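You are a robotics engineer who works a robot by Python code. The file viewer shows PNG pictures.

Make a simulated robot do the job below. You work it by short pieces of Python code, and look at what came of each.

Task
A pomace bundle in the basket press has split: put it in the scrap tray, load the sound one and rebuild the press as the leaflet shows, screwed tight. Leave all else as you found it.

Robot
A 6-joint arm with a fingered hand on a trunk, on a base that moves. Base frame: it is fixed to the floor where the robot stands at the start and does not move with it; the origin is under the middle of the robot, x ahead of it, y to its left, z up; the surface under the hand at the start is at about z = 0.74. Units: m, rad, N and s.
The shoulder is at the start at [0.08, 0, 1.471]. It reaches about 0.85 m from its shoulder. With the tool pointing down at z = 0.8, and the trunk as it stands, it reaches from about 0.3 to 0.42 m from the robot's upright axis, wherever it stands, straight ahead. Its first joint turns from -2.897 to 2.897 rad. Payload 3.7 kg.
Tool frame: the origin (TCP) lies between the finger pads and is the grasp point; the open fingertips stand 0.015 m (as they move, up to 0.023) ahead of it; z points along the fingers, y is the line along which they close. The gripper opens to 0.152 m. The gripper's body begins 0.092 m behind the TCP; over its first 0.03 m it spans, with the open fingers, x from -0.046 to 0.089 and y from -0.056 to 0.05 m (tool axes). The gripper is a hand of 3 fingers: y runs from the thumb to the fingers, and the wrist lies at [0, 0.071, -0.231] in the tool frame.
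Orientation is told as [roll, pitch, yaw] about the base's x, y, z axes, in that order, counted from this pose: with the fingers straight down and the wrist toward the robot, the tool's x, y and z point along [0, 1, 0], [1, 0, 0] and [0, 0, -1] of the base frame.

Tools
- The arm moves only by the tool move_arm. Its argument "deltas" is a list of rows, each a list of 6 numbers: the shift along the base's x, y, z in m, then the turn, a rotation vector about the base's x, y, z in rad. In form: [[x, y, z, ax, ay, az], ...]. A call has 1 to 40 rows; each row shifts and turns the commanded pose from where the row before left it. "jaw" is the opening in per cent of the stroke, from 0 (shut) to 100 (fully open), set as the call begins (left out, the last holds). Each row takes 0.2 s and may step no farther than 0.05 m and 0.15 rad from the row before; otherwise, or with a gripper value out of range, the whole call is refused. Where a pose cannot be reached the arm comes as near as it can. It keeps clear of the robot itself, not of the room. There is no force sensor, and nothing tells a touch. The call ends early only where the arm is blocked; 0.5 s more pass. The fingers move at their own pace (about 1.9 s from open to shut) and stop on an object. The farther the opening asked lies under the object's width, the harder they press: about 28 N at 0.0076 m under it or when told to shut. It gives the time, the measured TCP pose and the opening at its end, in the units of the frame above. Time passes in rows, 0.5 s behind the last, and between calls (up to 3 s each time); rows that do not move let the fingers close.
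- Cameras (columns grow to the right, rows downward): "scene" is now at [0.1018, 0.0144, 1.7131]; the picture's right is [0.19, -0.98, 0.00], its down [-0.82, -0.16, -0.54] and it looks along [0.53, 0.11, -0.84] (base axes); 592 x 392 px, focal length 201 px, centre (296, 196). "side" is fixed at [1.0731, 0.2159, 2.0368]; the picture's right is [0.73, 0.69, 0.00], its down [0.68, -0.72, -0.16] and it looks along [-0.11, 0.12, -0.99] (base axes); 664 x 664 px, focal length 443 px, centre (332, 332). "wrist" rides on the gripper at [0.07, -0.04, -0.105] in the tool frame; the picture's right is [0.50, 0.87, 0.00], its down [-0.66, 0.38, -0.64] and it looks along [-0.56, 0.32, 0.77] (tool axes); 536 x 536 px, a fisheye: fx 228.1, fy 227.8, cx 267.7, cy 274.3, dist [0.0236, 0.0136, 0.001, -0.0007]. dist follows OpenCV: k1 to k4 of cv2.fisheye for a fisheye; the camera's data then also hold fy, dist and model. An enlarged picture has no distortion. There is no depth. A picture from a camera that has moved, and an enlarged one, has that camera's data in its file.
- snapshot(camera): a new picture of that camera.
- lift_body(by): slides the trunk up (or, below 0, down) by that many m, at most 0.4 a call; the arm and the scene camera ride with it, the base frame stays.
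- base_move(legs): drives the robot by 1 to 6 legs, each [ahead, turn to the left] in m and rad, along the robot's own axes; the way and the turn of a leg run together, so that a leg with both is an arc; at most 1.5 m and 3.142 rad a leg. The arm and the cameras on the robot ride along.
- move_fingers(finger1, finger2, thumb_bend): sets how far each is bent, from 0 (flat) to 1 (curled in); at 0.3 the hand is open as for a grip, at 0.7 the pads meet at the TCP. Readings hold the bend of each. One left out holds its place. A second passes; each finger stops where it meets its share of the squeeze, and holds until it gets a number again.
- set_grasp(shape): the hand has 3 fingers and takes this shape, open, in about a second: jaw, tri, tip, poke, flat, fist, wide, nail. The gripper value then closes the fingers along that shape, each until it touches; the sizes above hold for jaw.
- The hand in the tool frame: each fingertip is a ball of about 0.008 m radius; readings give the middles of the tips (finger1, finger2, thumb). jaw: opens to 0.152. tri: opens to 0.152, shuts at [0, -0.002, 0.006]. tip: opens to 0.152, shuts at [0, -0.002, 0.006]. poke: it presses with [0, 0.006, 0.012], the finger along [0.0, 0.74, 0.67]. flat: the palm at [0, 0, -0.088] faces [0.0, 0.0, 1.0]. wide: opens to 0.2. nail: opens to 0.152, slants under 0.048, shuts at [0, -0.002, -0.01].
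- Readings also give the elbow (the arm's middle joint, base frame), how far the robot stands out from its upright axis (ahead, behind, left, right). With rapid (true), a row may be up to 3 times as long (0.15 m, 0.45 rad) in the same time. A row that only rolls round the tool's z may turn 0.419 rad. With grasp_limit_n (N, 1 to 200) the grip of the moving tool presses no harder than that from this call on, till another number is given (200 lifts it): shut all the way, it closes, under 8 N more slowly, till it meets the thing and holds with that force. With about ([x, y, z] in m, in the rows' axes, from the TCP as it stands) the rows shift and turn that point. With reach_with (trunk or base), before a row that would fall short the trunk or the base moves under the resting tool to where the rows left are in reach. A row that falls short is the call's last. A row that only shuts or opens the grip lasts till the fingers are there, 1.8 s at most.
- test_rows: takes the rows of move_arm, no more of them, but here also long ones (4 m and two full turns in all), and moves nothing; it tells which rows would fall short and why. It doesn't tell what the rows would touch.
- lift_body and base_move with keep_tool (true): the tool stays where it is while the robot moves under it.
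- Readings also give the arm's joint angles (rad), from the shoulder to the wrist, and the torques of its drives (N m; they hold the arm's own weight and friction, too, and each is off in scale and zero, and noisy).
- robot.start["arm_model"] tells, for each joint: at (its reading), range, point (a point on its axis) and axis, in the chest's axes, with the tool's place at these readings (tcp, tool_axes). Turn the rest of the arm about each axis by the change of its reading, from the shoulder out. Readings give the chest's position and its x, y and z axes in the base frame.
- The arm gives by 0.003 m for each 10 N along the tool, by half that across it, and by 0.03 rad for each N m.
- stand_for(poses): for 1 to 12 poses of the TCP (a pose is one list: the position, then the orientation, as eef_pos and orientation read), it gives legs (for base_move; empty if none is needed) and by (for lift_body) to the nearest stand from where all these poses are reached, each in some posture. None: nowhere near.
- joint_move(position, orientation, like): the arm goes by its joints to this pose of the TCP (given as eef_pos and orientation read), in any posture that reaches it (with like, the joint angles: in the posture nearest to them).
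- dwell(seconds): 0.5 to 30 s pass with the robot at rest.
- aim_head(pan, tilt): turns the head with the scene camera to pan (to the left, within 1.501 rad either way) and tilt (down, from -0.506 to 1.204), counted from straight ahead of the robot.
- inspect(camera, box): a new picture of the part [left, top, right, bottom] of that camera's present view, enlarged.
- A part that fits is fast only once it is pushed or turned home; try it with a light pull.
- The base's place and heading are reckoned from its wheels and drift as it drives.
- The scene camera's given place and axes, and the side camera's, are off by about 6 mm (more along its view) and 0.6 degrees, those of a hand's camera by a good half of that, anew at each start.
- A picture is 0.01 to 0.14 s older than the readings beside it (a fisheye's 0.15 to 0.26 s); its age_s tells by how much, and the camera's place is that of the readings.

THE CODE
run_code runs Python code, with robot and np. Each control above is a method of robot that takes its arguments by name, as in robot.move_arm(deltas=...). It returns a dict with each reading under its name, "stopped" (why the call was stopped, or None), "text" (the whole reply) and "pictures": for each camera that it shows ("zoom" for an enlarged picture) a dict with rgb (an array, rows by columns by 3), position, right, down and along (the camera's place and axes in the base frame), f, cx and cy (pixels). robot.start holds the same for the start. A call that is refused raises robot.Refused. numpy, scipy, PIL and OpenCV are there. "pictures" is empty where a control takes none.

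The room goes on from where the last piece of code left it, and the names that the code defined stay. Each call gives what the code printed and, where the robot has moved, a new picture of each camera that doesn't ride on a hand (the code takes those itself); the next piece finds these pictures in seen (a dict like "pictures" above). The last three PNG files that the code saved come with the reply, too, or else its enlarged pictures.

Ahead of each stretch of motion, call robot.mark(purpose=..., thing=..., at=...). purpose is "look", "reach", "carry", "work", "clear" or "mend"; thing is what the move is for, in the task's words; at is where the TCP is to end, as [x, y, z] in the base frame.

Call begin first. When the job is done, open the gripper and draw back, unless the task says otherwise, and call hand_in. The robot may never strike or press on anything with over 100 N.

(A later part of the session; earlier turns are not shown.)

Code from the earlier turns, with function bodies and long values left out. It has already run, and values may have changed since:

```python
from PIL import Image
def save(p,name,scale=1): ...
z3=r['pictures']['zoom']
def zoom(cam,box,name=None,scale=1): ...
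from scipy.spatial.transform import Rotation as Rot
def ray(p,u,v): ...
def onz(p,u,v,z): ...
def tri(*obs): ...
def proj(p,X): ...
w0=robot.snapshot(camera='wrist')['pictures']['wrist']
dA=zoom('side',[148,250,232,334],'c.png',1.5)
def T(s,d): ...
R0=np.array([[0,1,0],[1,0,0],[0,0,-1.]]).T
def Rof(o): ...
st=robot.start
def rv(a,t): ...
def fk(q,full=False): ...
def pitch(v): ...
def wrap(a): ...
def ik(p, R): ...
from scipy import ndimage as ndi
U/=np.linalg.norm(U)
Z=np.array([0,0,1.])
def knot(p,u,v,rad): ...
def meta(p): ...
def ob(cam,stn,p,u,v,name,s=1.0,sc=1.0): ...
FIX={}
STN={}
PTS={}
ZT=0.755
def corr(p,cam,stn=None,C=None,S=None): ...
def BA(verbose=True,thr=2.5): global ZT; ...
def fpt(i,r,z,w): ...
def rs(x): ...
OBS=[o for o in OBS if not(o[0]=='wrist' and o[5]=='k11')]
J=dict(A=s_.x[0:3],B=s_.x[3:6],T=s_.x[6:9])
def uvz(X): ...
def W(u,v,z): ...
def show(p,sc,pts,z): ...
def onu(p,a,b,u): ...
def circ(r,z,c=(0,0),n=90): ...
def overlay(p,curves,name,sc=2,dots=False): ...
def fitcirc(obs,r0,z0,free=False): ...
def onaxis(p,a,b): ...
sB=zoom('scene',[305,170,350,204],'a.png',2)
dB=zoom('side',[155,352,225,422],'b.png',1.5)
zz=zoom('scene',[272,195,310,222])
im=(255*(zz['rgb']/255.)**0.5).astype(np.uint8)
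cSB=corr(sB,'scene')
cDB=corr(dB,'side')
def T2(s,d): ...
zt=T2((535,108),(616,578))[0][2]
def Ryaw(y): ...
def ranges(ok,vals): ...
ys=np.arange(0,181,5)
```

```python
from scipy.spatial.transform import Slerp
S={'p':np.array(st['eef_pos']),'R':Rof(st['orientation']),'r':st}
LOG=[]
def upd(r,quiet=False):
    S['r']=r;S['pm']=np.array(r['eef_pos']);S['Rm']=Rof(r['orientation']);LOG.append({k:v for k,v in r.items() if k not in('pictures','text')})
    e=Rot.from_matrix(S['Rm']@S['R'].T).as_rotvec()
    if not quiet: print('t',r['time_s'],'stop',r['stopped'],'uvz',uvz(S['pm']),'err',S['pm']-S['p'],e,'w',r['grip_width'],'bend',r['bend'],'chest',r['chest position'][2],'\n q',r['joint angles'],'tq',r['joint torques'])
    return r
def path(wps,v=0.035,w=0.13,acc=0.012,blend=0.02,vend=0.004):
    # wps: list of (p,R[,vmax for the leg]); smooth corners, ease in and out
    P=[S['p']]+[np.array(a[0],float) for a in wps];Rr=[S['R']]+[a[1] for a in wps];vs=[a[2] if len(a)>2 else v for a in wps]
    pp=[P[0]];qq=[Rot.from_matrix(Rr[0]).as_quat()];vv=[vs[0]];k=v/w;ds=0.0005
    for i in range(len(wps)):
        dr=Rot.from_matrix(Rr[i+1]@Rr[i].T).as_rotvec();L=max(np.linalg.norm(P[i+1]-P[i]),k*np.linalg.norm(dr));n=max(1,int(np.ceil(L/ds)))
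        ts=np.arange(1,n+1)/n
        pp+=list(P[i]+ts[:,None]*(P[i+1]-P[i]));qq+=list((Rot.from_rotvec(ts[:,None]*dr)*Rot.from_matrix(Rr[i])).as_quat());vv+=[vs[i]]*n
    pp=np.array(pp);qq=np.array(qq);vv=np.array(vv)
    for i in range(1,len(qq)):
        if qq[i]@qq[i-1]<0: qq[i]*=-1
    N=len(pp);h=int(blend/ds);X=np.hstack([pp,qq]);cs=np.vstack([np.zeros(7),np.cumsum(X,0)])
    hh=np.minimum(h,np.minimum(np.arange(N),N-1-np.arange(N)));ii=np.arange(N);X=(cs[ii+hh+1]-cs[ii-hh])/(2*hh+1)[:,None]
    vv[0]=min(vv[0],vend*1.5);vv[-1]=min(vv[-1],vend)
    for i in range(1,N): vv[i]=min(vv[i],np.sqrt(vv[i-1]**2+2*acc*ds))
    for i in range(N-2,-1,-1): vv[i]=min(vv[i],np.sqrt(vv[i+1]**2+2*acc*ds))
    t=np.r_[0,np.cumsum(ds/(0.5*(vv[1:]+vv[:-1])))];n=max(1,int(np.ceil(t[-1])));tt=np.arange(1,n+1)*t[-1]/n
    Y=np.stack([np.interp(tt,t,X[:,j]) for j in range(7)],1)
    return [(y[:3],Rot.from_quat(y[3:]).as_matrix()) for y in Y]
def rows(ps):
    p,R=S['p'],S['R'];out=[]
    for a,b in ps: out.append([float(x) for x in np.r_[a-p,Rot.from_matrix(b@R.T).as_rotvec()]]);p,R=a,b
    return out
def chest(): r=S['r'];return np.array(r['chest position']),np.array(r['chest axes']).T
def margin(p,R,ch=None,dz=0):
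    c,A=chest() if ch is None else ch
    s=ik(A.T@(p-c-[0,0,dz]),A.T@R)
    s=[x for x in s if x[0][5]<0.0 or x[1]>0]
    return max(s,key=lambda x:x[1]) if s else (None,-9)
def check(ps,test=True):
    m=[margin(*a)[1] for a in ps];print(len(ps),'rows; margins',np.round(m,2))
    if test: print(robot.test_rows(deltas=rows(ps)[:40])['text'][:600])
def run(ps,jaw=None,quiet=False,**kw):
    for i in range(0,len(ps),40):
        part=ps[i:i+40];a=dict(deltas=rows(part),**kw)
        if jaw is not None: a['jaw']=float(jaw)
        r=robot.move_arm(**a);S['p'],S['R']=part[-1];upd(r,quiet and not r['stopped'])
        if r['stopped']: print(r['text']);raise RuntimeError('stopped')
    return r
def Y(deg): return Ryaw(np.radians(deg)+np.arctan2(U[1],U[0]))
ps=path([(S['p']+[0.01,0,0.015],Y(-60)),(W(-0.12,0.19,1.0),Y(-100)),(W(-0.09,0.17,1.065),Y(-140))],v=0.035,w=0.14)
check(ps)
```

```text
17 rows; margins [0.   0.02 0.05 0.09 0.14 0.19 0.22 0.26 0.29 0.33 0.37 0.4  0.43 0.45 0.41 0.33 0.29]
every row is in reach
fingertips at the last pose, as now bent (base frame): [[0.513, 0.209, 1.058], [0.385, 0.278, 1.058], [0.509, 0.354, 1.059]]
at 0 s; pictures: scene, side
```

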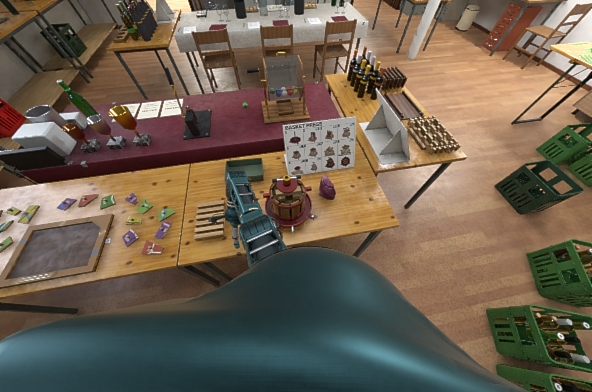

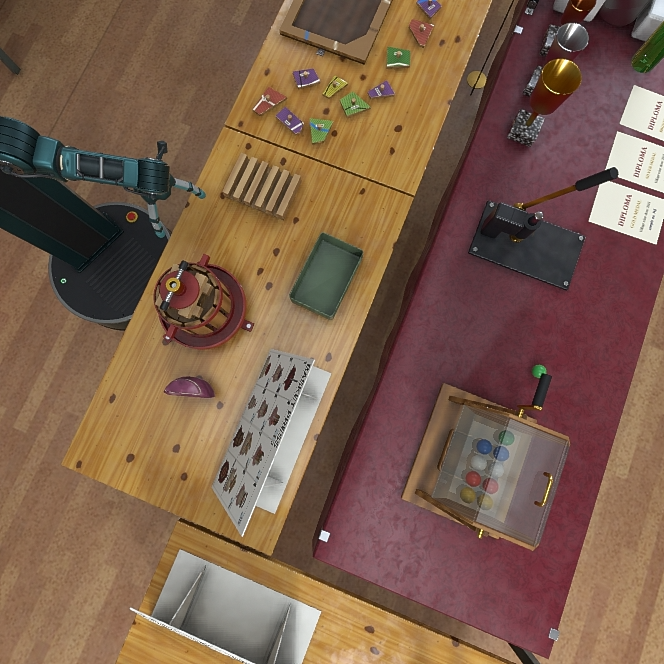

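```python
ps=path([(S['p']+[0.01,0,0.015],Y(-60)),(W(-0.11,0.195,1.0),Y(-100)),(W(-0.05,0.18,1.065),Y(-145))],v=0.035,w=0.14)
check(ps,False)
robot.mark(purpose='reach',thing='press nut',at=list(map(float,ps[-1][0])))
run(ps)
w1=robot.snapshot(camera='wrist')['pictures']['wrist'];save(w1,'a.png',2)
dH1=zoom('side',[120,150,260,290],'b.png',1.5);st1=S['r']
```

```text
18 rows; margins [0.   0.02 0.05 0.09 0.13 0.18 0.22 0.26 0.3  0.34 0.39 0.43 0.47 0.51 0.47 0.35 0.27 0.23]
t 4.1 stop None uvz [-0.0479  0.1797  1.0653] err [0.002  0.0005 0.0003] [ 0.005   0.0039 -0.0033] w 0.1517 bend [0.3, 0.3, 0.3] chest 1.4701 
 q [-0.565, 0.555, 0.0, 1.522, 0.272, -1.428, 2.775] tq [1.06, 16.28, 0.06, 6.52, 0.2, 0.29, -0.2]
at 4 s; pictures: scene, side, a.png, b.png
```

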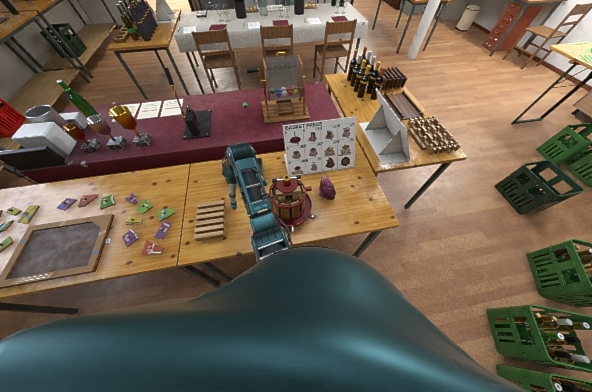

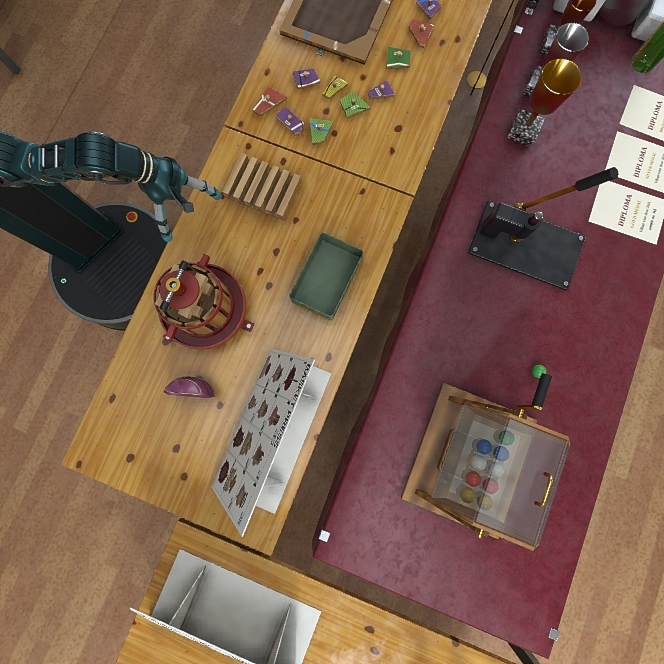

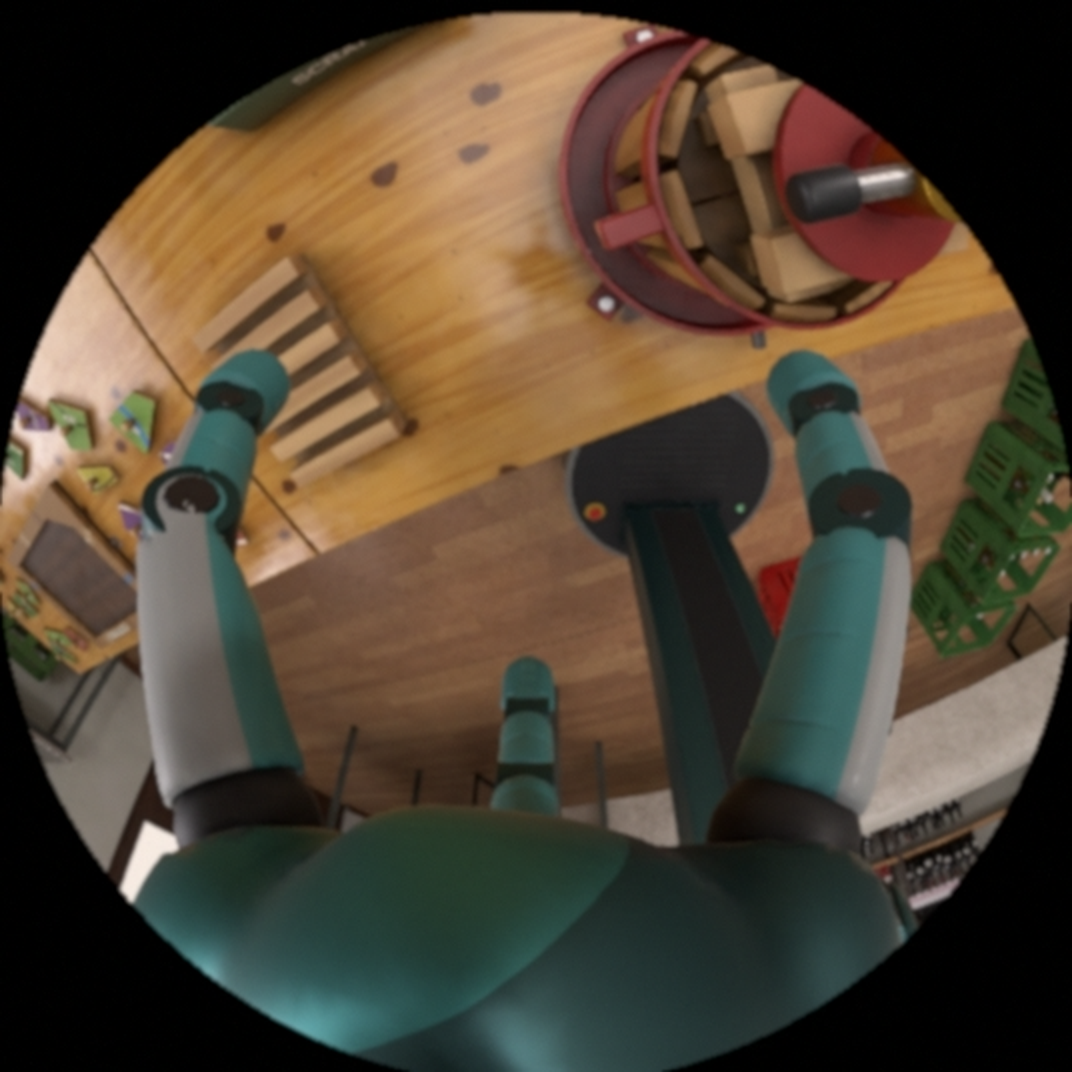

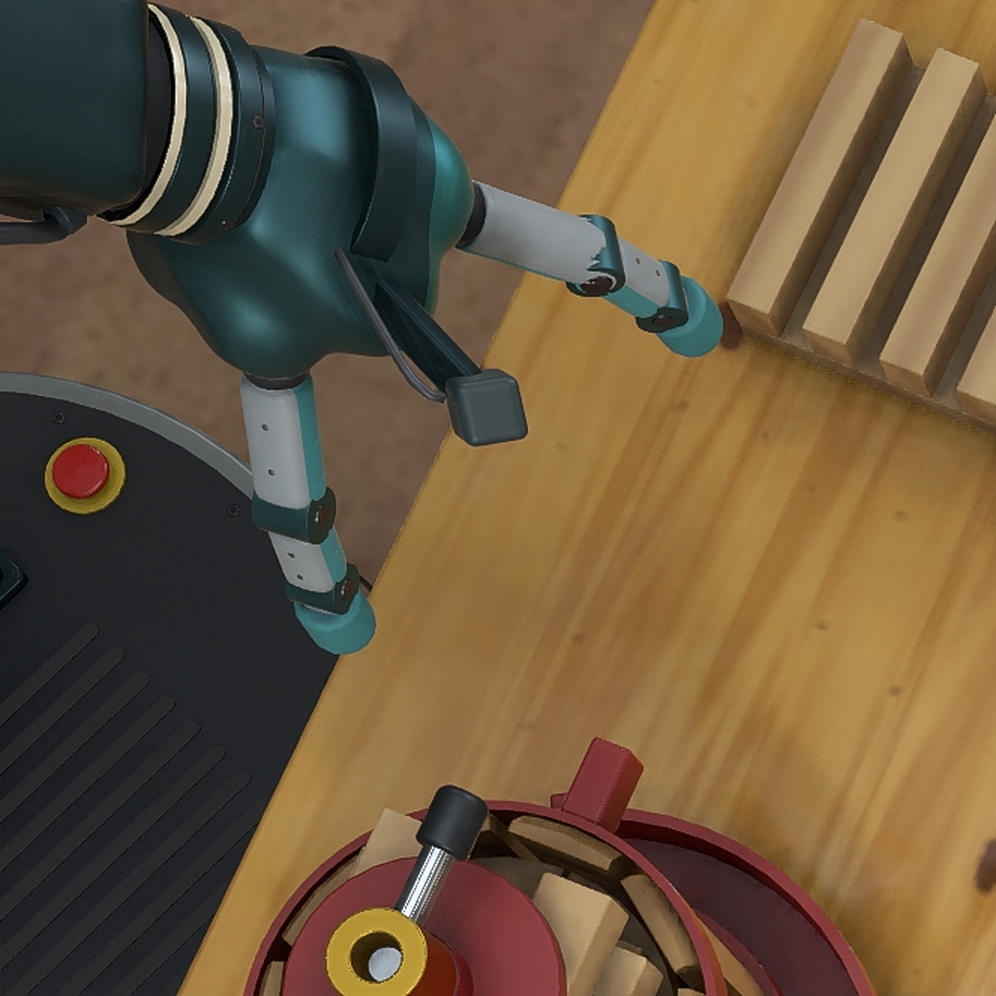

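```python
def refine(p,u,v,rad=6):
    r=knot(p,u,v,rad);return r[0],r[1]
for n,uv in dict(k6=(486,94),k5=(473,153),k4=(385,174),k3=(275,232)).items():
    a,b=refine(w1,uv[0]/2,uv[1]/2,11);print(n,a*2,b*2,proj(corr(w1,'wrist'),PTS[n])*2);ob('wrist',0,w1,a,b,n,0.5)
for n,uv in dict(boltL=(607,304),boltF=(645,36),lug2=(594,222),lug1=(607,251),ubn1=(787,302)).items(): ob('wrist',0,w1,*uv,n,0.8,2)
ob('wrist',0,w0,774,615,'boltL',0.6,2.5);ob('side',0,z3,577,456,'boltF',1.5)
p1=np.array(st1['eef_pos']);R1=Rof(st1['orientation'])
for i,j,s,uv in [(0,'A',-1,(322,514)),(0,'B',-1,(347,591)),(2,'A',1,(595,285)),(2,'B',1,(659,321))]:
    n=f'g{i}{j}{s}';FIX[n]=(0,p1+R1@fpt(i,J[j][0],J[j][1],s*J[j][2]),0.002);ob('side',0,dH1,*uv,n,1.5,1.5)
BA()
for k in ['nut0','ubn1','ubn2','boltL','boltR','boltF','lug1']: print(k,PTS[k])
```

```text
k6 484.42105263157896 92.40350877192982 [[487.9211  98.3085]]
k5 472.24742268041234 151.58762886597938 [[475.8999 157.6942]]
k4 383.15384615384613 174.67307692307693 [[386.7402 180.1625]]
k3 274.8135593220339 231.79661016949152 [[277.7969 237.3535]]
rms 0.5023585041941968 table 0.7458375709979456
{'side': array([ 0.0044, -0.0011, -0.0044, -0.0067, -0.0021,  0.001 ]), 'scene': array([-0.0008,  0.005 , -0.0079, -0.0003,  0.0032,  0.0052]), 'wrist': array([ 0.0029,  0.0019, -0.0008, -0.0025,  0.0005, -0.0062])} {}
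nut0 [0.6169 0.156  1.0299]
ubn1 [0.5554 0.1915 0.9781]
ubn2 [0.5971 0.0888 0.9781]
boltL [0.5096 0.2417 0.7546]
boltR [0.5969 0.019  0.7548]
boltF [0.7459 0.2063 0.7564]
lug1 [0.5681 0.2632 0.9268]
at 4 s; pictures: none, as the robot has not moved
```

```python
OBS=[(o[0],o[1],o[2],o[3]+0.5,o[4]+0.5,o[5],o[6]) if (o[5][0]=='k' and o[5][1].isdigit() and (abs(o[3]*10-round(o[3]*10))>1e-6)) else o for o in OBS]
BA()
C=PTS['nut0']*[1,1,0]
sh=W(-0.39,0.125,0);th=np.radians(48);b=sh-0.08*np.array([np.cos(th),np.sin(th),0]);print(b,np.degrees(np.arctan2(b[1],b[0])))
Lc=np.linalg.norm(b[:2]);La=Lc*(th/2)/np.sin(th/2)
robot.mark(purpose='reach',thing='press nut',at=list(map(float,S['p'])))
r=robot.base_move(legs=[[float(La),float(th)]],keep_tool=True);upd(r);print(r['text'])
```

```text
rms 0.5011311646276774 table 0.7451639072121466
{'side': array([ 0.0049, -0.0008, -0.0031, -0.0063, -0.0029,  0.0011]), 'scene': array([-0.0005,  0.005 , -0.007 , -0.0005,  0.0027,  0.0051]), 'wrist': array([ 0.003 ,  0.0021, -0.0008, -0.0012, -0.0006, -0.0067])} {}
[0.1546 0.0685 0.    ] 23.895940584856174
t 11.6 stop None uvz [-0.0514  0.1791  1.0649] err [ 0.0012 -0.0009 -0.0001] [ 0.0066  0.0028 -0.0023] w 0.1517 bend [0.3, 0.3, 0.3] chest 1.4715 
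 q [0.415, 0.105, 0.0, 2.25, 0.361, -1.726, 2.752] tq [0.12, 8.67, -0.14, 5.86, 0.06, 0.39, -0.12]
time_s: 11.6
eef_pos: [0.5027, 0.3035, 1.0649]
orientation: [-0.006, 0.004, -2.154]
grip_width: 0.1517
shape: jaw
bend: [0.3, 0.3, 0.3]
fingertips: [[0.0725, 0.0424, 0.0054], [-0.0734, 0.0422, 0.0059], [0.0, -0.0838, 0.0062]]
joint angles: [0.415, 0.105, 0.0, 2.25, 0.361, -1.726, 2.752]
joint torques: [0.12, 8.67, -0.14, 5.86, 0.06, 0.39, -0.12]
elbow: [0.2717, 0.157, 1.1353]
trunk travel left (down, up): [-0.831, 0.009]
robot x, y, heading: [0.1505, 0.0666, 0.838]
stands out: [0.502, 0.268, 0.304, 0.304]
chest position: [0.1528, 0.0671, 1.4715]
chest axes: [[0.6685, 0.7437, -0.0001], [-0.7437, 0.6685, 0.0002], [0.0002, -0.0001, 1.0]]
head pan, tilt: [0.195, 0.995]
at 12 s; pictures: scene, side
```

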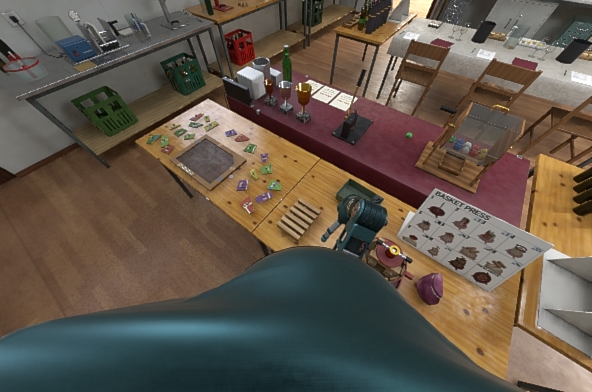

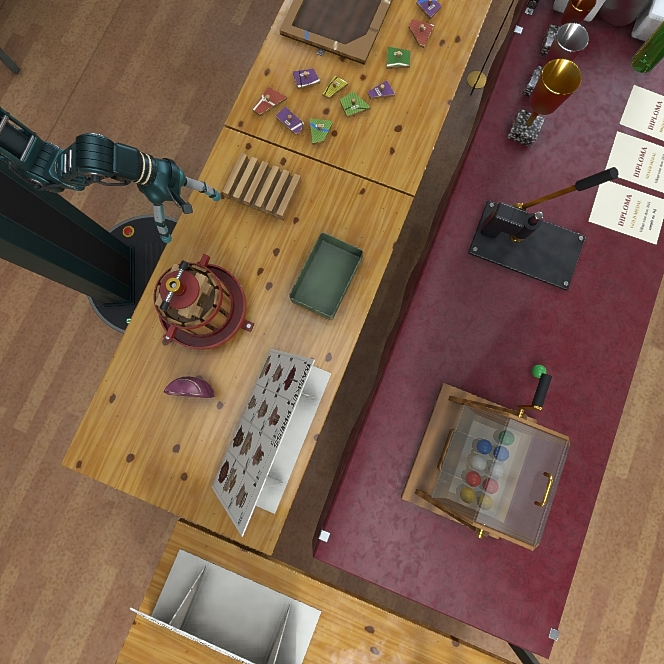

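```python
robot.mark(purpose='look',thing='basket press',at=list(map(float,S['p'])))
r=robot.aim_head(pan=-0.8,tilt=1.0);upd(r)
CUR=1;STN[0]=np.zeros(3)
w2=robot.snapshot(camera='wrist')['pictures']['wrist'];save(w2,'a.png',2)
dH2=zoom('side',[120,150,260,290],'b.png',1.5);st2=S['r']
sc=robot.snapshot(camera='scene')['pictures']['scene']
def zoomat(cam,X,half,name=None,scale=2):
    p=robot.snapshot(camera=cam)['pictures'][cam];a,b=proj(corr(p,cam),X)[0];H,Wd=p['rgb'].shape[:2];hx=half*Wd/H
    return zoom(cam,[int(round(max(0,a-hx))),int(round(max(0,b-half))),int(round(min(Wd,a+hx))),int(round(min(H,b+half)))],name,scale)
s2=zoomat('scene',W(0,0,0.97),36,'c.png')
```

```text
t 13.2 stop None uvz [-0.0514  0.1792  1.0651] err [ 0.0012 -0.0008  0.0001] [ 0.0066  0.0028 -0.0023] w 0.1517 bend [0.3, 0.3, 0.3] chest 1.4715 
 q [0.415, 0.105, 0.0, 2.25, 0.36, -1.726, 2.752] tq [0.75, 8.05, 0.0, 5.78, 0.17, 0.48, -0.17]
at 13 s; pictures: scene, side, a.png, b.png, c.png
```

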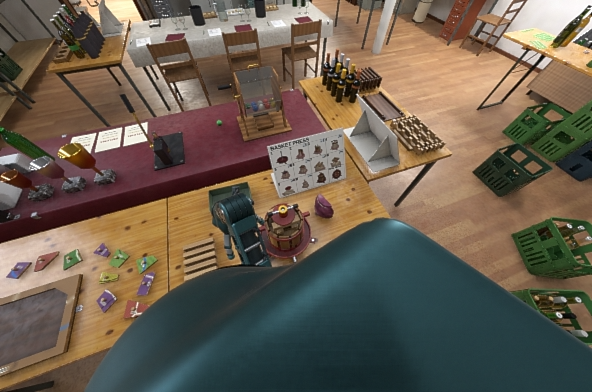

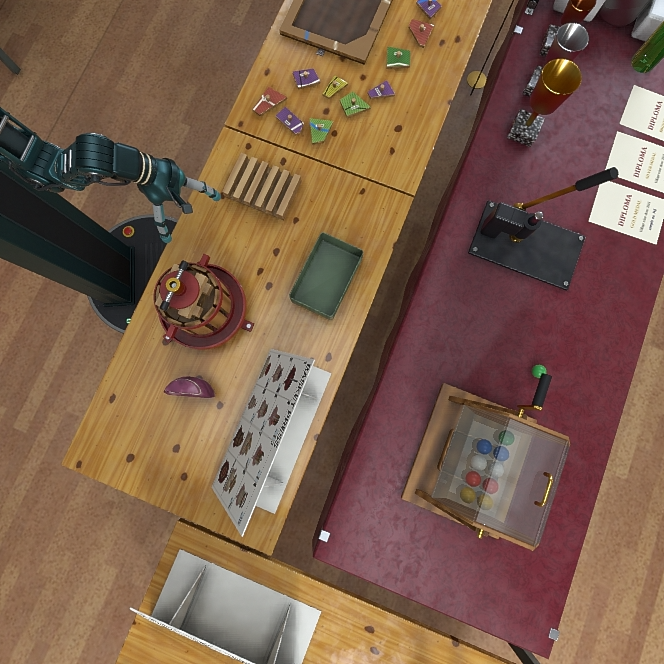

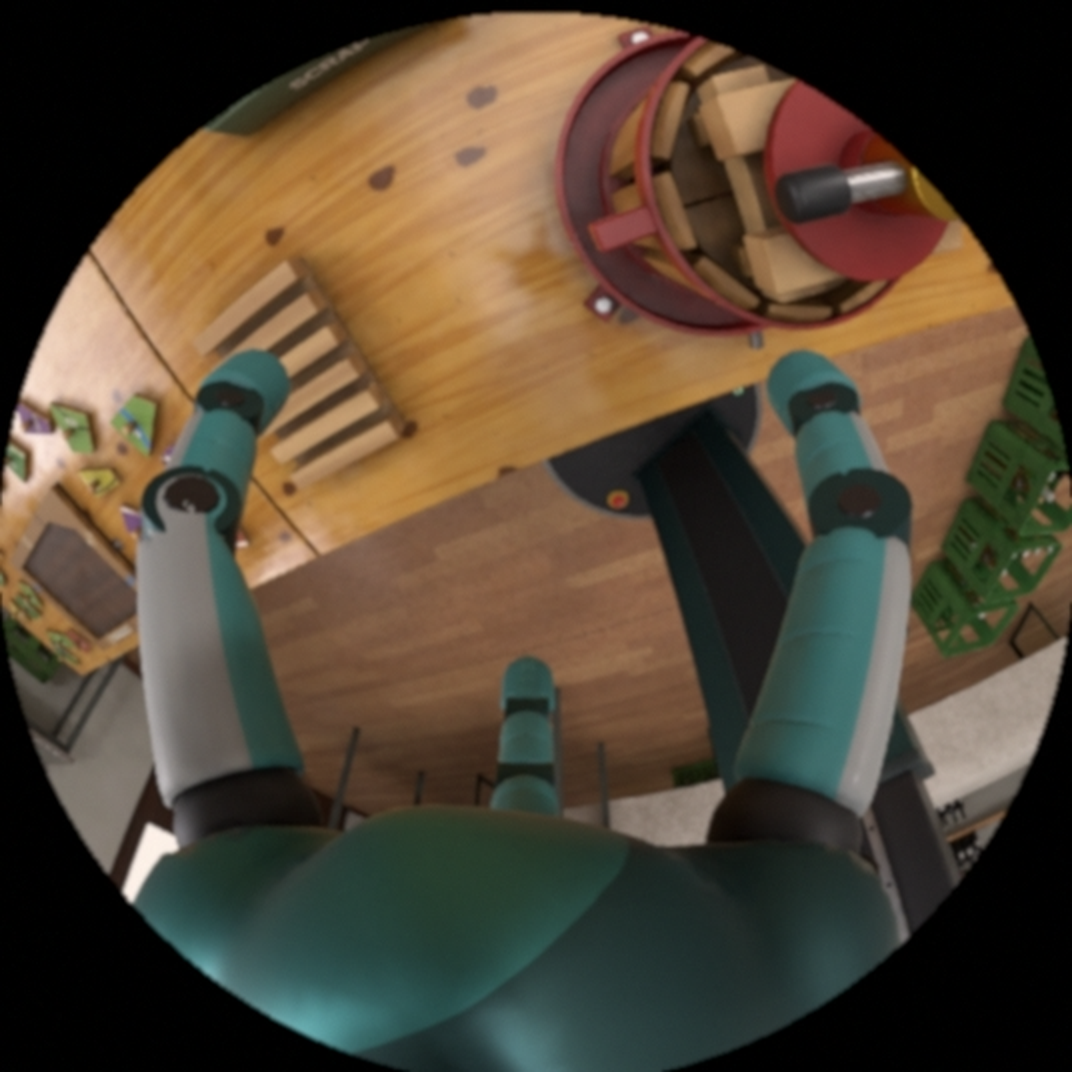

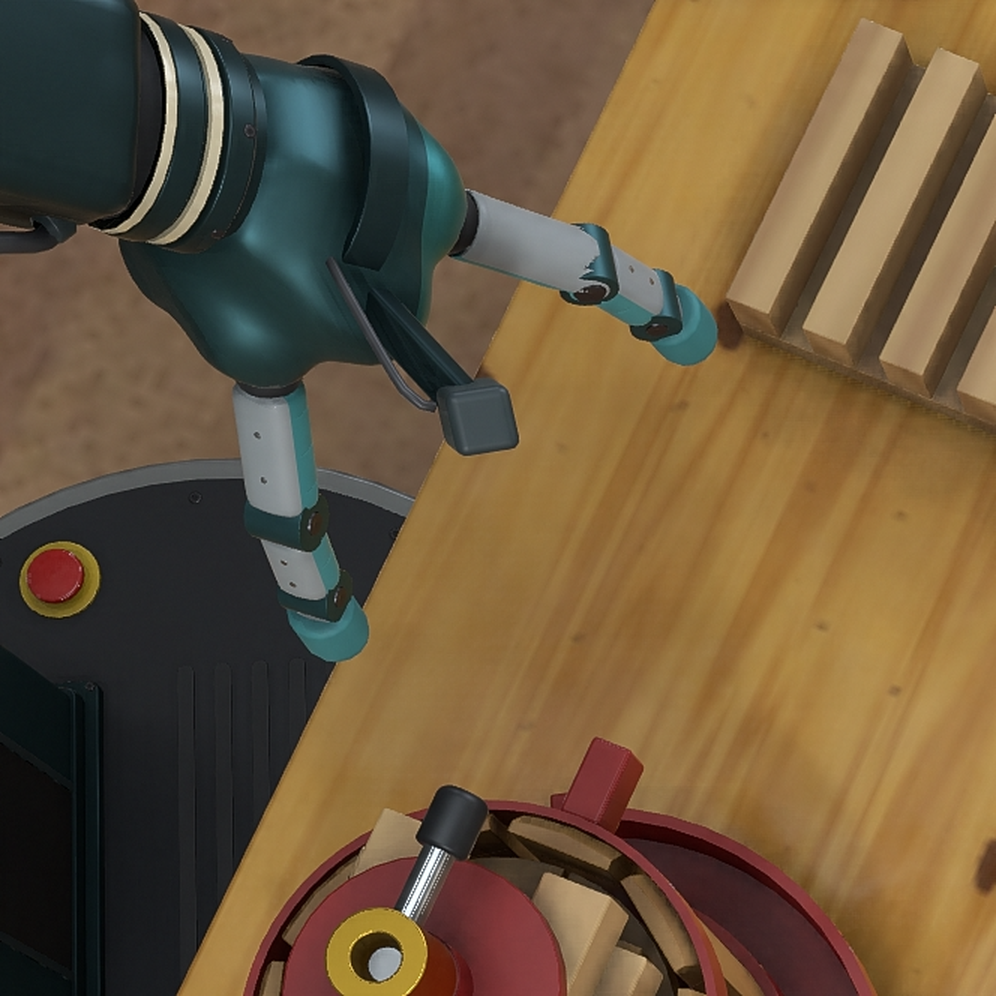

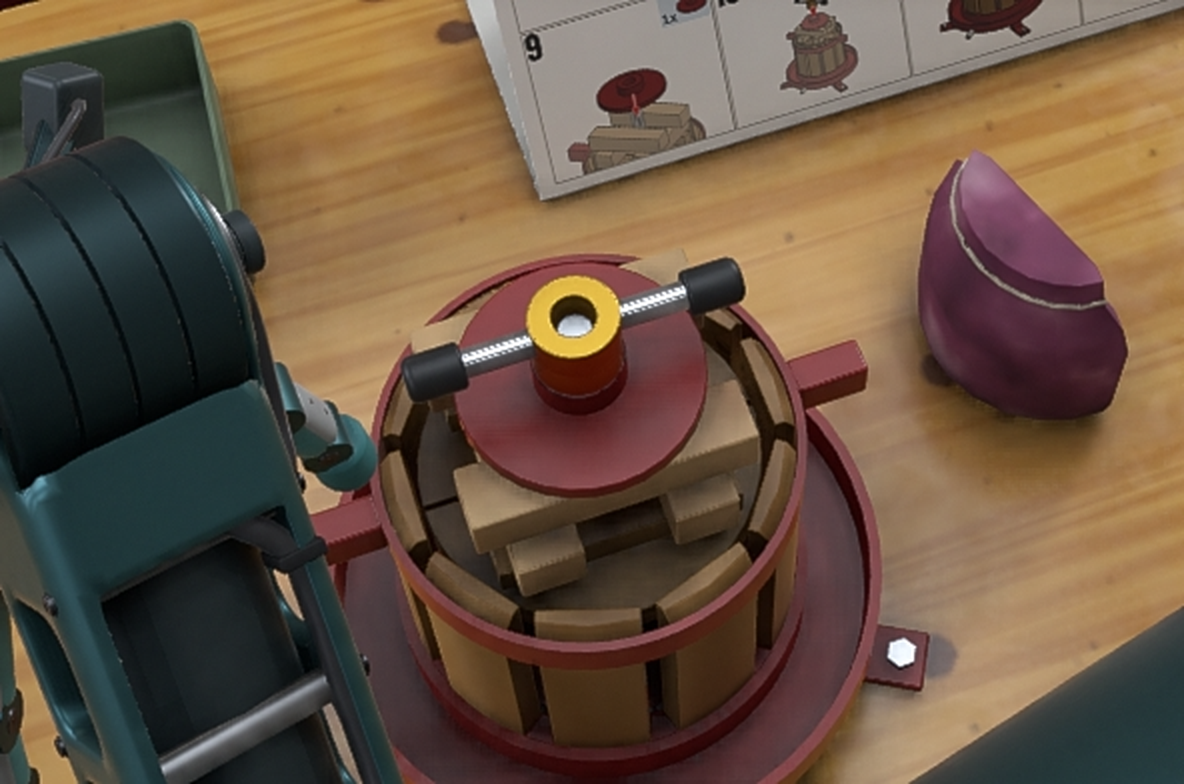

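```python
def autoknots(p,cam,names,rad=11,s=0.5,tol=6):
    for n in names:
        a,b=proj(corr(p,cam),PTS[n])[0];H,Wd=p['rgb'].shape[:2]
        if not(rad<a<Wd-rad and rad<b<H-rad): continue
        r=knot(p,a,b,rad)
        if r[3] or np.hypot(r[0]+.5-a,r[1]+.5-b)>tol: print('skip',n);continue
        ob(cam,CUR,p,r[0]+.5,r[1]+.5,n,s);print(n,np.round([r[0]+.5-a,r[1]+.5-b],1),end=' ')
autoknots(w2,'wrist',['k3','k4','k5','k6'])
for n,uv in dict(boltL=(604,305),boltF=(641,38),lug2=(589,224),lug1=(602,252),ubn1=(779,303)).items(): ob('wrist',1,w2,*uv,n,0.8,2)
for n,uv in dict(nut0=(573,317),boltR=(901,653),ubn1=(471,531),ubn2=(757,435),k8=(456,32)).items(): ob('scene',1,s2,*uv,n,1.0,2)
p2=np.array(st2['eef_pos']);R2=Rof(st2['orientation'])
for i,j,s,uv in [(0,'A',-1,(315,523)),(0,'B',-1,(340,598)),(2,'A',1,(590,293)),(2,'B',1,(654,329))]:
    n=f'i{i}{j}{s}';FIX[n]=(1,p2+R2@fpt(i,J[j][0],J[j][1],s*J[j][2]),0.002);ob('side',1,dH2,*uv,n,1.5,1.5)
s3=zoom('scene',[330,180,400,226]);autoknots(s3,'scene',['k10','k12'],35,1,20)
BA()
for k in ['nut0','ubn1','ubn2','boltL','boltR','boltF','lug1']: print(k,PTS[k])
print((PTS['boltL']+PTS['boltR']+PTS['boltF'])/3)
d=PTS['ubn1']-PTS['ubn2'];print(np.degrees(np.arctan2(-d[0],d[1])));d=PTS['boltL']-PTS['boltR'];print(np.degrees(np.arctan2(-d[0],d[1])))
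```

```text
k3 [-0.6  2.4] k4 [-1.3  2.2] k5 [-1.8  2.1] k6 [-1.8  2.2] k10 [-4.9 -2.3] k12 [-5.3 -1.4] rms 2.9875700065958024 table 0.7440326883899845
{'side': array([ 0.005 ,  0.0014, -0.0046, -0.0055, -0.0027,  0.0029]), 'scene': array([-0.0003,  0.006 , -0.0083, -0.    ,  0.003 ,  0.0067]), 'wrist': array([ 0.0031,  0.0019, -0.0008, -0.0002, -0.0017, -0.0058])} {0: array([-0.0016,  0.0025,  0.0052])}
  out side 0 lug2 [2.7949 0.6629]
  out scene 1 k8 [-35.4857 -21.3468]
nut0 [0.6154 0.1583 1.029 ]
ubn1 [0.5533 0.1938 0.9781]
ubn2 [0.5958 0.0909 0.9773]
boltL [0.5078 0.2435 0.7525]
boltR [0.5956 0.0213 0.754 ]
boltF [0.7443 0.2093 0.7564]
lug1 [0.5663 0.2657 0.9257]
[0.6159 0.158  0.7543]
22.4541087059143
21.580748533681366
at 13 s; pictures: 070_zoom.png
```

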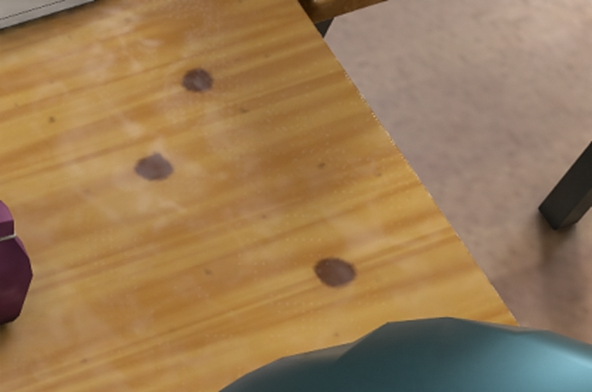

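```python
OBS=[o for o in OBS if not(o[0]=='scene' and o[1]==1 and o[5]=='k8')]
BA()
for k in ['nut0','ubn1','ubn2','boltL','boltR','boltF','knobp','knobm']: print(k,PTS[k])
C=PTS['nut0']*[1,1,0];a=np.radians(21.9);U=np.array([np.cos(a),np.sin(a),0]);V=np.array([-U[1],U[0],0])
RC=Y(-152);F1=np.array([0.0725,0.0424,0.0054])
def crank(ang,z,r=0.052,R=None):
    R=RC if R is None else R
    a=np.radians(ang);return (W(r*np.cos(a),r*np.sin(a),z)-R@F1,R)
ZB=PTS['nut0'][2]-0.0087
print([round(margin(*crank(a,ZB-0.008))[1],2) for a in range(0,360,30)])
ps=path([crank(58,1.055),crank(58,ZB-0.009)],v=0.03,blend=0.015);check(ps,False)
robot.mark(purpose='reach',thing='press nut',at=list(map(float,ps[-1][0])))
run(ps)
w3=robot.snapshot(camera='wrist')['pictures']['wrist'];save(w3,'a.png',2)
d3=zoomat('side',W(0,0.02,1.02),50,'b.png',1.5);s3=zoomat('scene',W(0,0,1.0),33,'c.png')
```

```text
rms 0.5005861430966287 table 0.7437339907496138
{'side': array([ 0.0055,  0.0008, -0.0053, -0.006 , -0.0027,  0.0023]), 'scene': array([-0.0004,  0.0055, -0.0085, -0.0005,  0.0031,  0.0062]), 'wrist': array([ 0.003 ,  0.0019, -0.0007, -0.0001, -0.0014, -0.0063])} {0: array([-0.0015,  0.0026,  0.0056])}
  out side 0 lug2 [2.7556 0.6729]
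nut0 [0.6156 0.1583 1.029 ]
ubn1 [0.5534 0.1939 0.9779]
ubn2 [0.596  0.0909 0.9772]
boltL [0.5079 0.2435 0.7523]
boltR [0.5959 0.0212 0.7537]
boltF [0.7446 0.2094 0.756 ]
knobp [0.596  0.2076 1.0205]
knobm [0.6356 0.1091 1.0201]
[np.float64(0.45), np.float64(0.39), np.float64(0.35), np.float64(0.32), np.float64(0.34), np.float64(0.39), np.float64(0.41), np.float64(0.39), np.float64(0.39), np.float64(0.42), np.float64(0.46), np.float64(0.5)]
7 rows; margins [0.26 0.27 0.28 0.29 0.32 0.34 0.35]
t 15.0 stop None uvz [0.031  0.1274 1.0166] err [ 0.0003 -0.0006 -0.0001] [0.0074 0.0042 0.0007] w 0.1517 bend [0.3, 0.3, 0.3] chest 1.4715 
 q [0.543, 0.241, 0.0, 1.848, 0.367, -1.484, 2.651] tq [0.71, 10.47, 0.43, 6.72, 0.32, 0.53, -0.25]
at 15 s; pictures: scene, side, a.png, b.png, c.png
```

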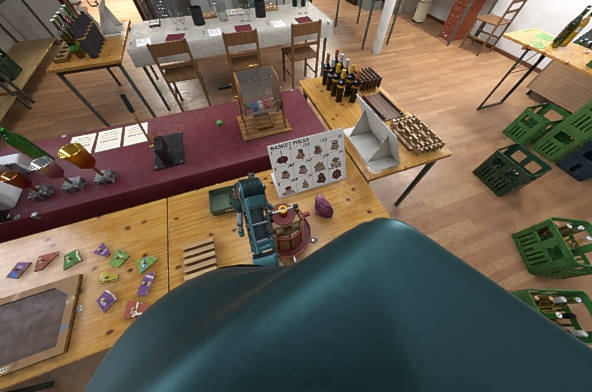

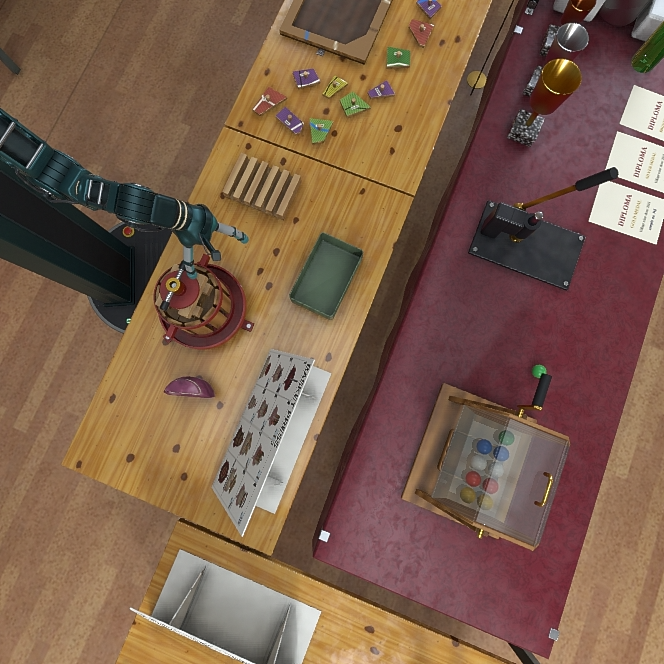

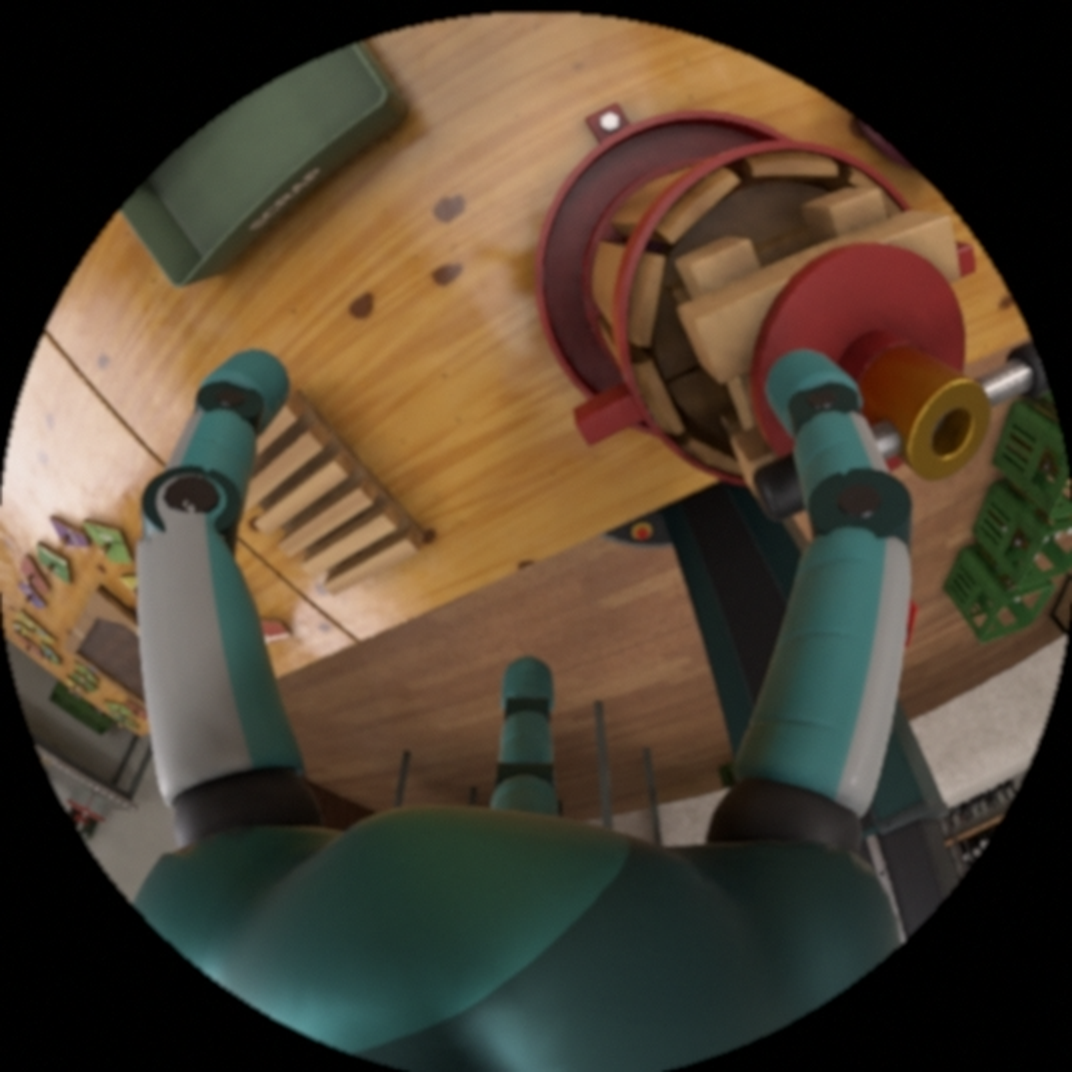

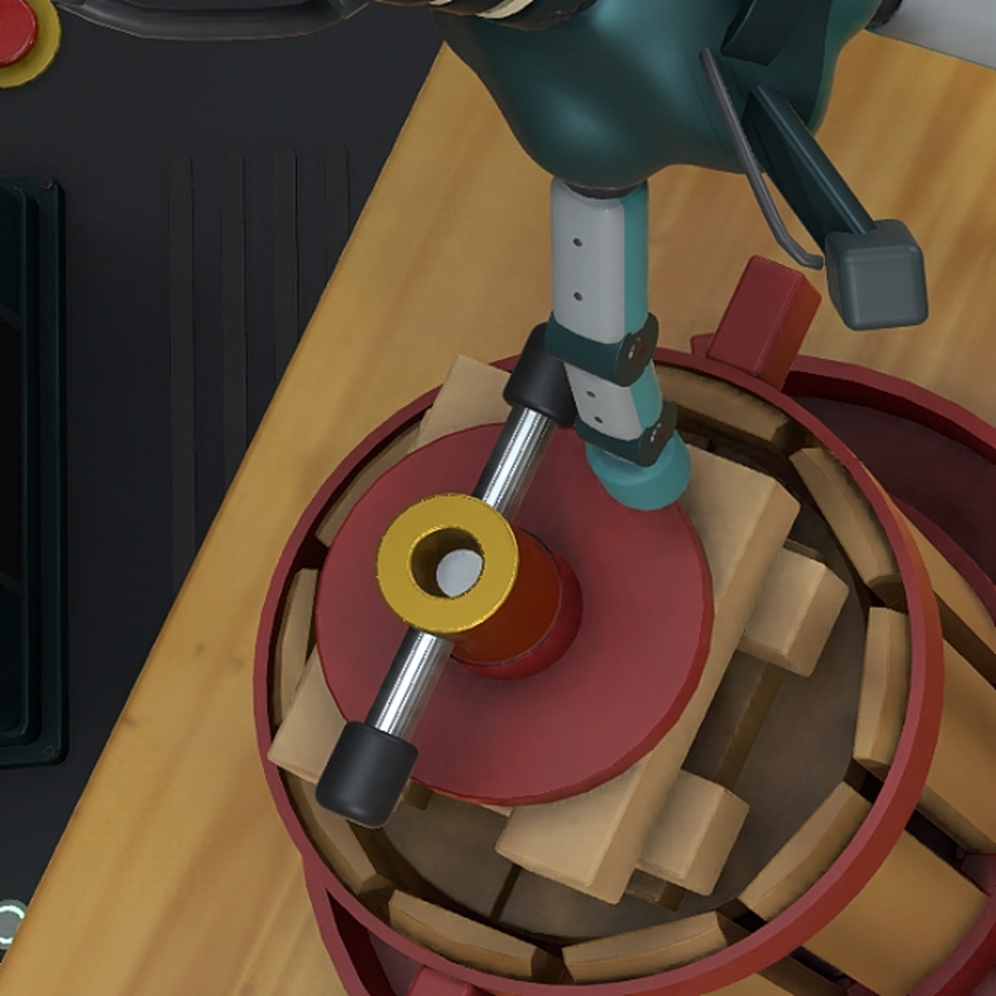

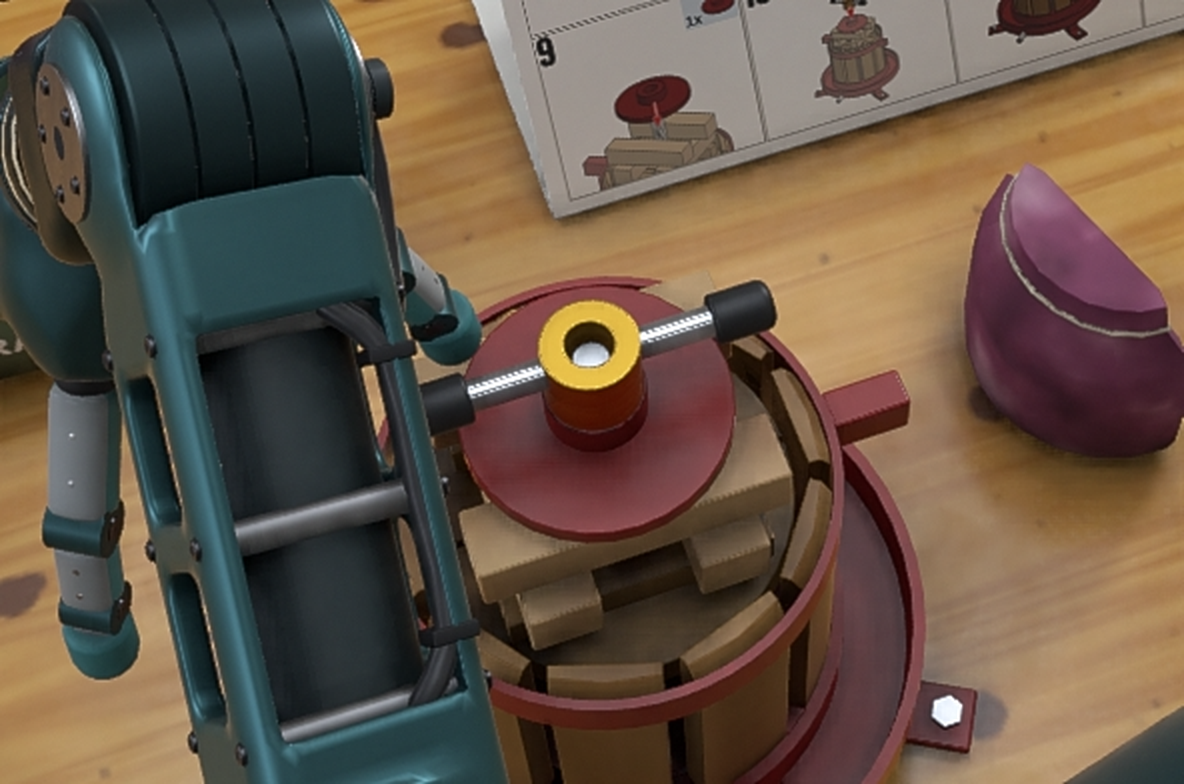

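```python
autoknots(w3,'wrist',['k4','k5','k6'])
for n,uv in dict(nut0=(949,427),boltF=(610,122)).items(): ob('wrist',1,w3,*uv,n,0.6,2)
p3=S['pm'];R3=S['Rm']
for i,j,s,uv in [(0,'A',-1,(639,350)),(0,'B',-1,(658,437))]:
    n=f'j{i}{j}{s}';FIX[n]=(1,p3+R3@fpt(i,J[j][0],J[j][1],s*J[j][2]),0.002);ob('side',1,d3,*uv,n,1.5,1.5)
BA();print(PTS['nut0'],PTS['boltF'])
C=PTS['nut0']*[1,1,0]
robot.mark(purpose='work',thing='press nut',at=list(map(float,crank(84,ZB-0.009)[0])))
run([crank(a,ZB-0.009) for a in np.linspace(58,84,8)[1:]])
d4=zoomat('side',W(0,0.0,1.02),45,'b.png',1.2)
```

```text
k4 [ 0.3 -0.8] k5 [-1.5  0.1] k6 [-0.6 -0.1] rms 0.6304551238606235 table 0.7436960352236063
{'side': array([ 0.0067,  0.0025, -0.0051, -0.0047, -0.0033,  0.0019]), 'scene': array([ 0.0006,  0.0053, -0.0081, -0.0004,  0.002 ,  0.0057]), 'wrist': array([ 0.003 ,  0.0031, -0.0009,  0.0024, -0.0008, -0.0068])} {0: array([-0.0013,  0.0026,  0.0057])}
  out side 0 nut0 [2.7616 2.801 ]
  out side 0 ubn1 [-2.4654 -2.6913]
[0.6181 0.1584 1.0259] [0.7449 0.2099 0.7556]
t 16.7 stop None uvz [0.0094 0.1353 1.016 ] err [ 0.0006 -0.0001 -0.0007] [0.0062 0.0027 0.0027] w 0.1517 bend [0.3, 0.3, 0.3] chest 1.4715 
 q [0.529, 0.185, 0.0, 1.925, 0.358, -1.497, 2.667] tq [0.8, 9.95, -0.24, 5.84, 0.29, 0.26, 0.03]
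at 17 s; pictures: scene, side, b.png
```

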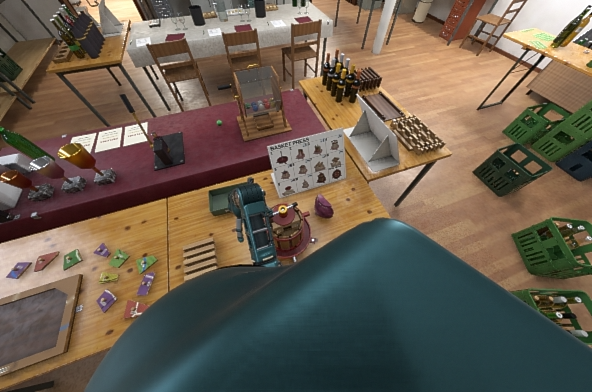

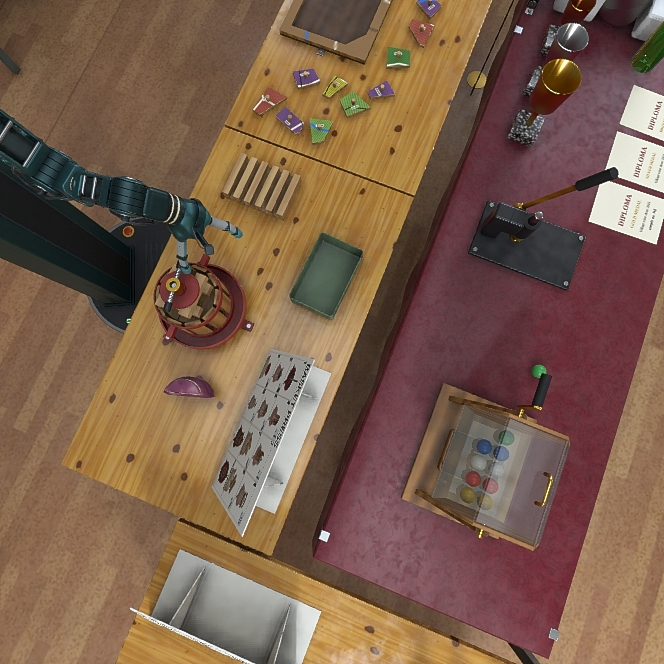

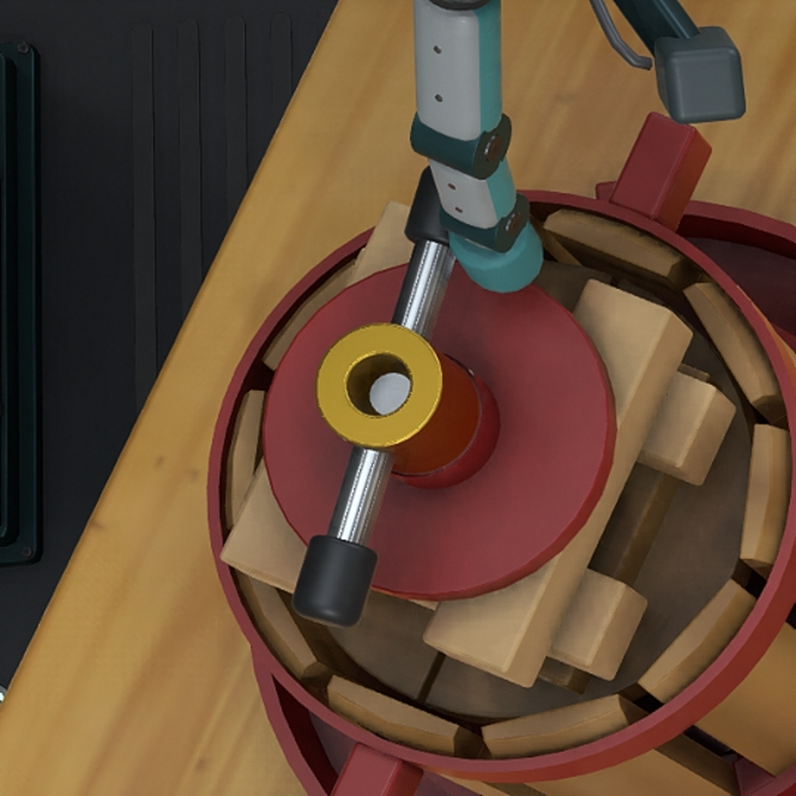

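```python
def nutfit(p):
    im=p['rgb'].astype(float);R_,G_,B_=im[...,0],im[...,1],im[...,2]
    m=(R_>150)&(G_>0.68*R_)&(B_<0.3*R_)
    a,b=proj(corr(p,'side'),W(0,0,1.035))[0];yy,xx=np.mgrid[:m.shape[0],:m.shape[1]];rad=p['f']*0.03/1.1
    m&=np.hypot(xx-a,yy-b)<rad;m=ndi.binary_opening(m,iterations=1);lab,n=ndi.label(m);k=np.argmax(np.bincount(lab.ravel())[1:])+1;m=ndi.binary_fill_holes(lab==k)
    y,x=np.nonzero(m);o,d=ray(corr(p,'side'),x.mean()+.5,y.mean()+.5)
    return onaxis(corr(p,'side'),x.mean()+.5,y.mean()+.5),len(x)/(p['f']**2)*1e3
print(nutfit(dA),nutfit(d4))
def arc(a0,a1,z0,z1,step=17,r=0.052):
    n=int(np.ceil(abs(a1-a0)/step))+2;w=np.ones(n);w[0]=.35;w[1]=.75;w[-1]=.35;w[-2]=.75;t=np.cumsum(w)/w.sum()
    return [crank(a0+(a1-a0)*x,z0+(z1-z0)*x,r) for x in t]
ZB=1.0185
ps=arc(84,264,ZB-0.008,ZB-0.006);robot.mark(purpose='work',thing='press nut',at=list(map(float,ps[-1][0])))
run(ps)
d5=zoomat('side',W(0,0.0,1.02),45,'b.png',1.2);print(nutfit(d5))
w5=robot.snapshot(camera='wrist')['pictures']['wrist'];save(w5,'a.png',2)
```

```text
(array([0.    , 0.0001, 1.0324]), 0.6531916279013043) (array([0.0001, 0.0004, 1.0322]), 0.7017905913056245)
t 19.7 stop None uvz [-0.0033  0.0305  1.0198] err [-0.0006 -0.002   0.0019] [ 0.0082  0.0035 -0.0013] w 0.1515 bend [0.29, 0.3, 0.3] chest 1.4715 
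 q [0.829, 0.222, 0.0, 1.887, 0.515, -1.604, 2.436] tq [0.84, 10.56, -0.03, 6.76, 0.55, 0.52, -0.29]
Traceback (most recent call last):
  File "code25", line 16, in <module>
    d5=zoomat('side',W(0,0.0,1.02),45,'b.png',1.2);print(nutfit(d5))
                                                         ~~~~~~^^^^
  File "code25", line 6, in nutfit
    m&=np.hypot(xx-a,yy-b)<rad;m=ndi.binary_opening(m,iterations=1);lab,n=ndi.label(m);k=np.argmax(np.bincount(lab.ravel())[1:])+1;m=ndi.binary_fill_holes(lab==k)
                                                                                         ~~~~~~~~~^^^^^^^^^^^^^^^^^^^^^^^^^^^^^^
ValueError: attempt to get argmax of an empty sequence
at 20 s; pictures: scene, side, b.png
```

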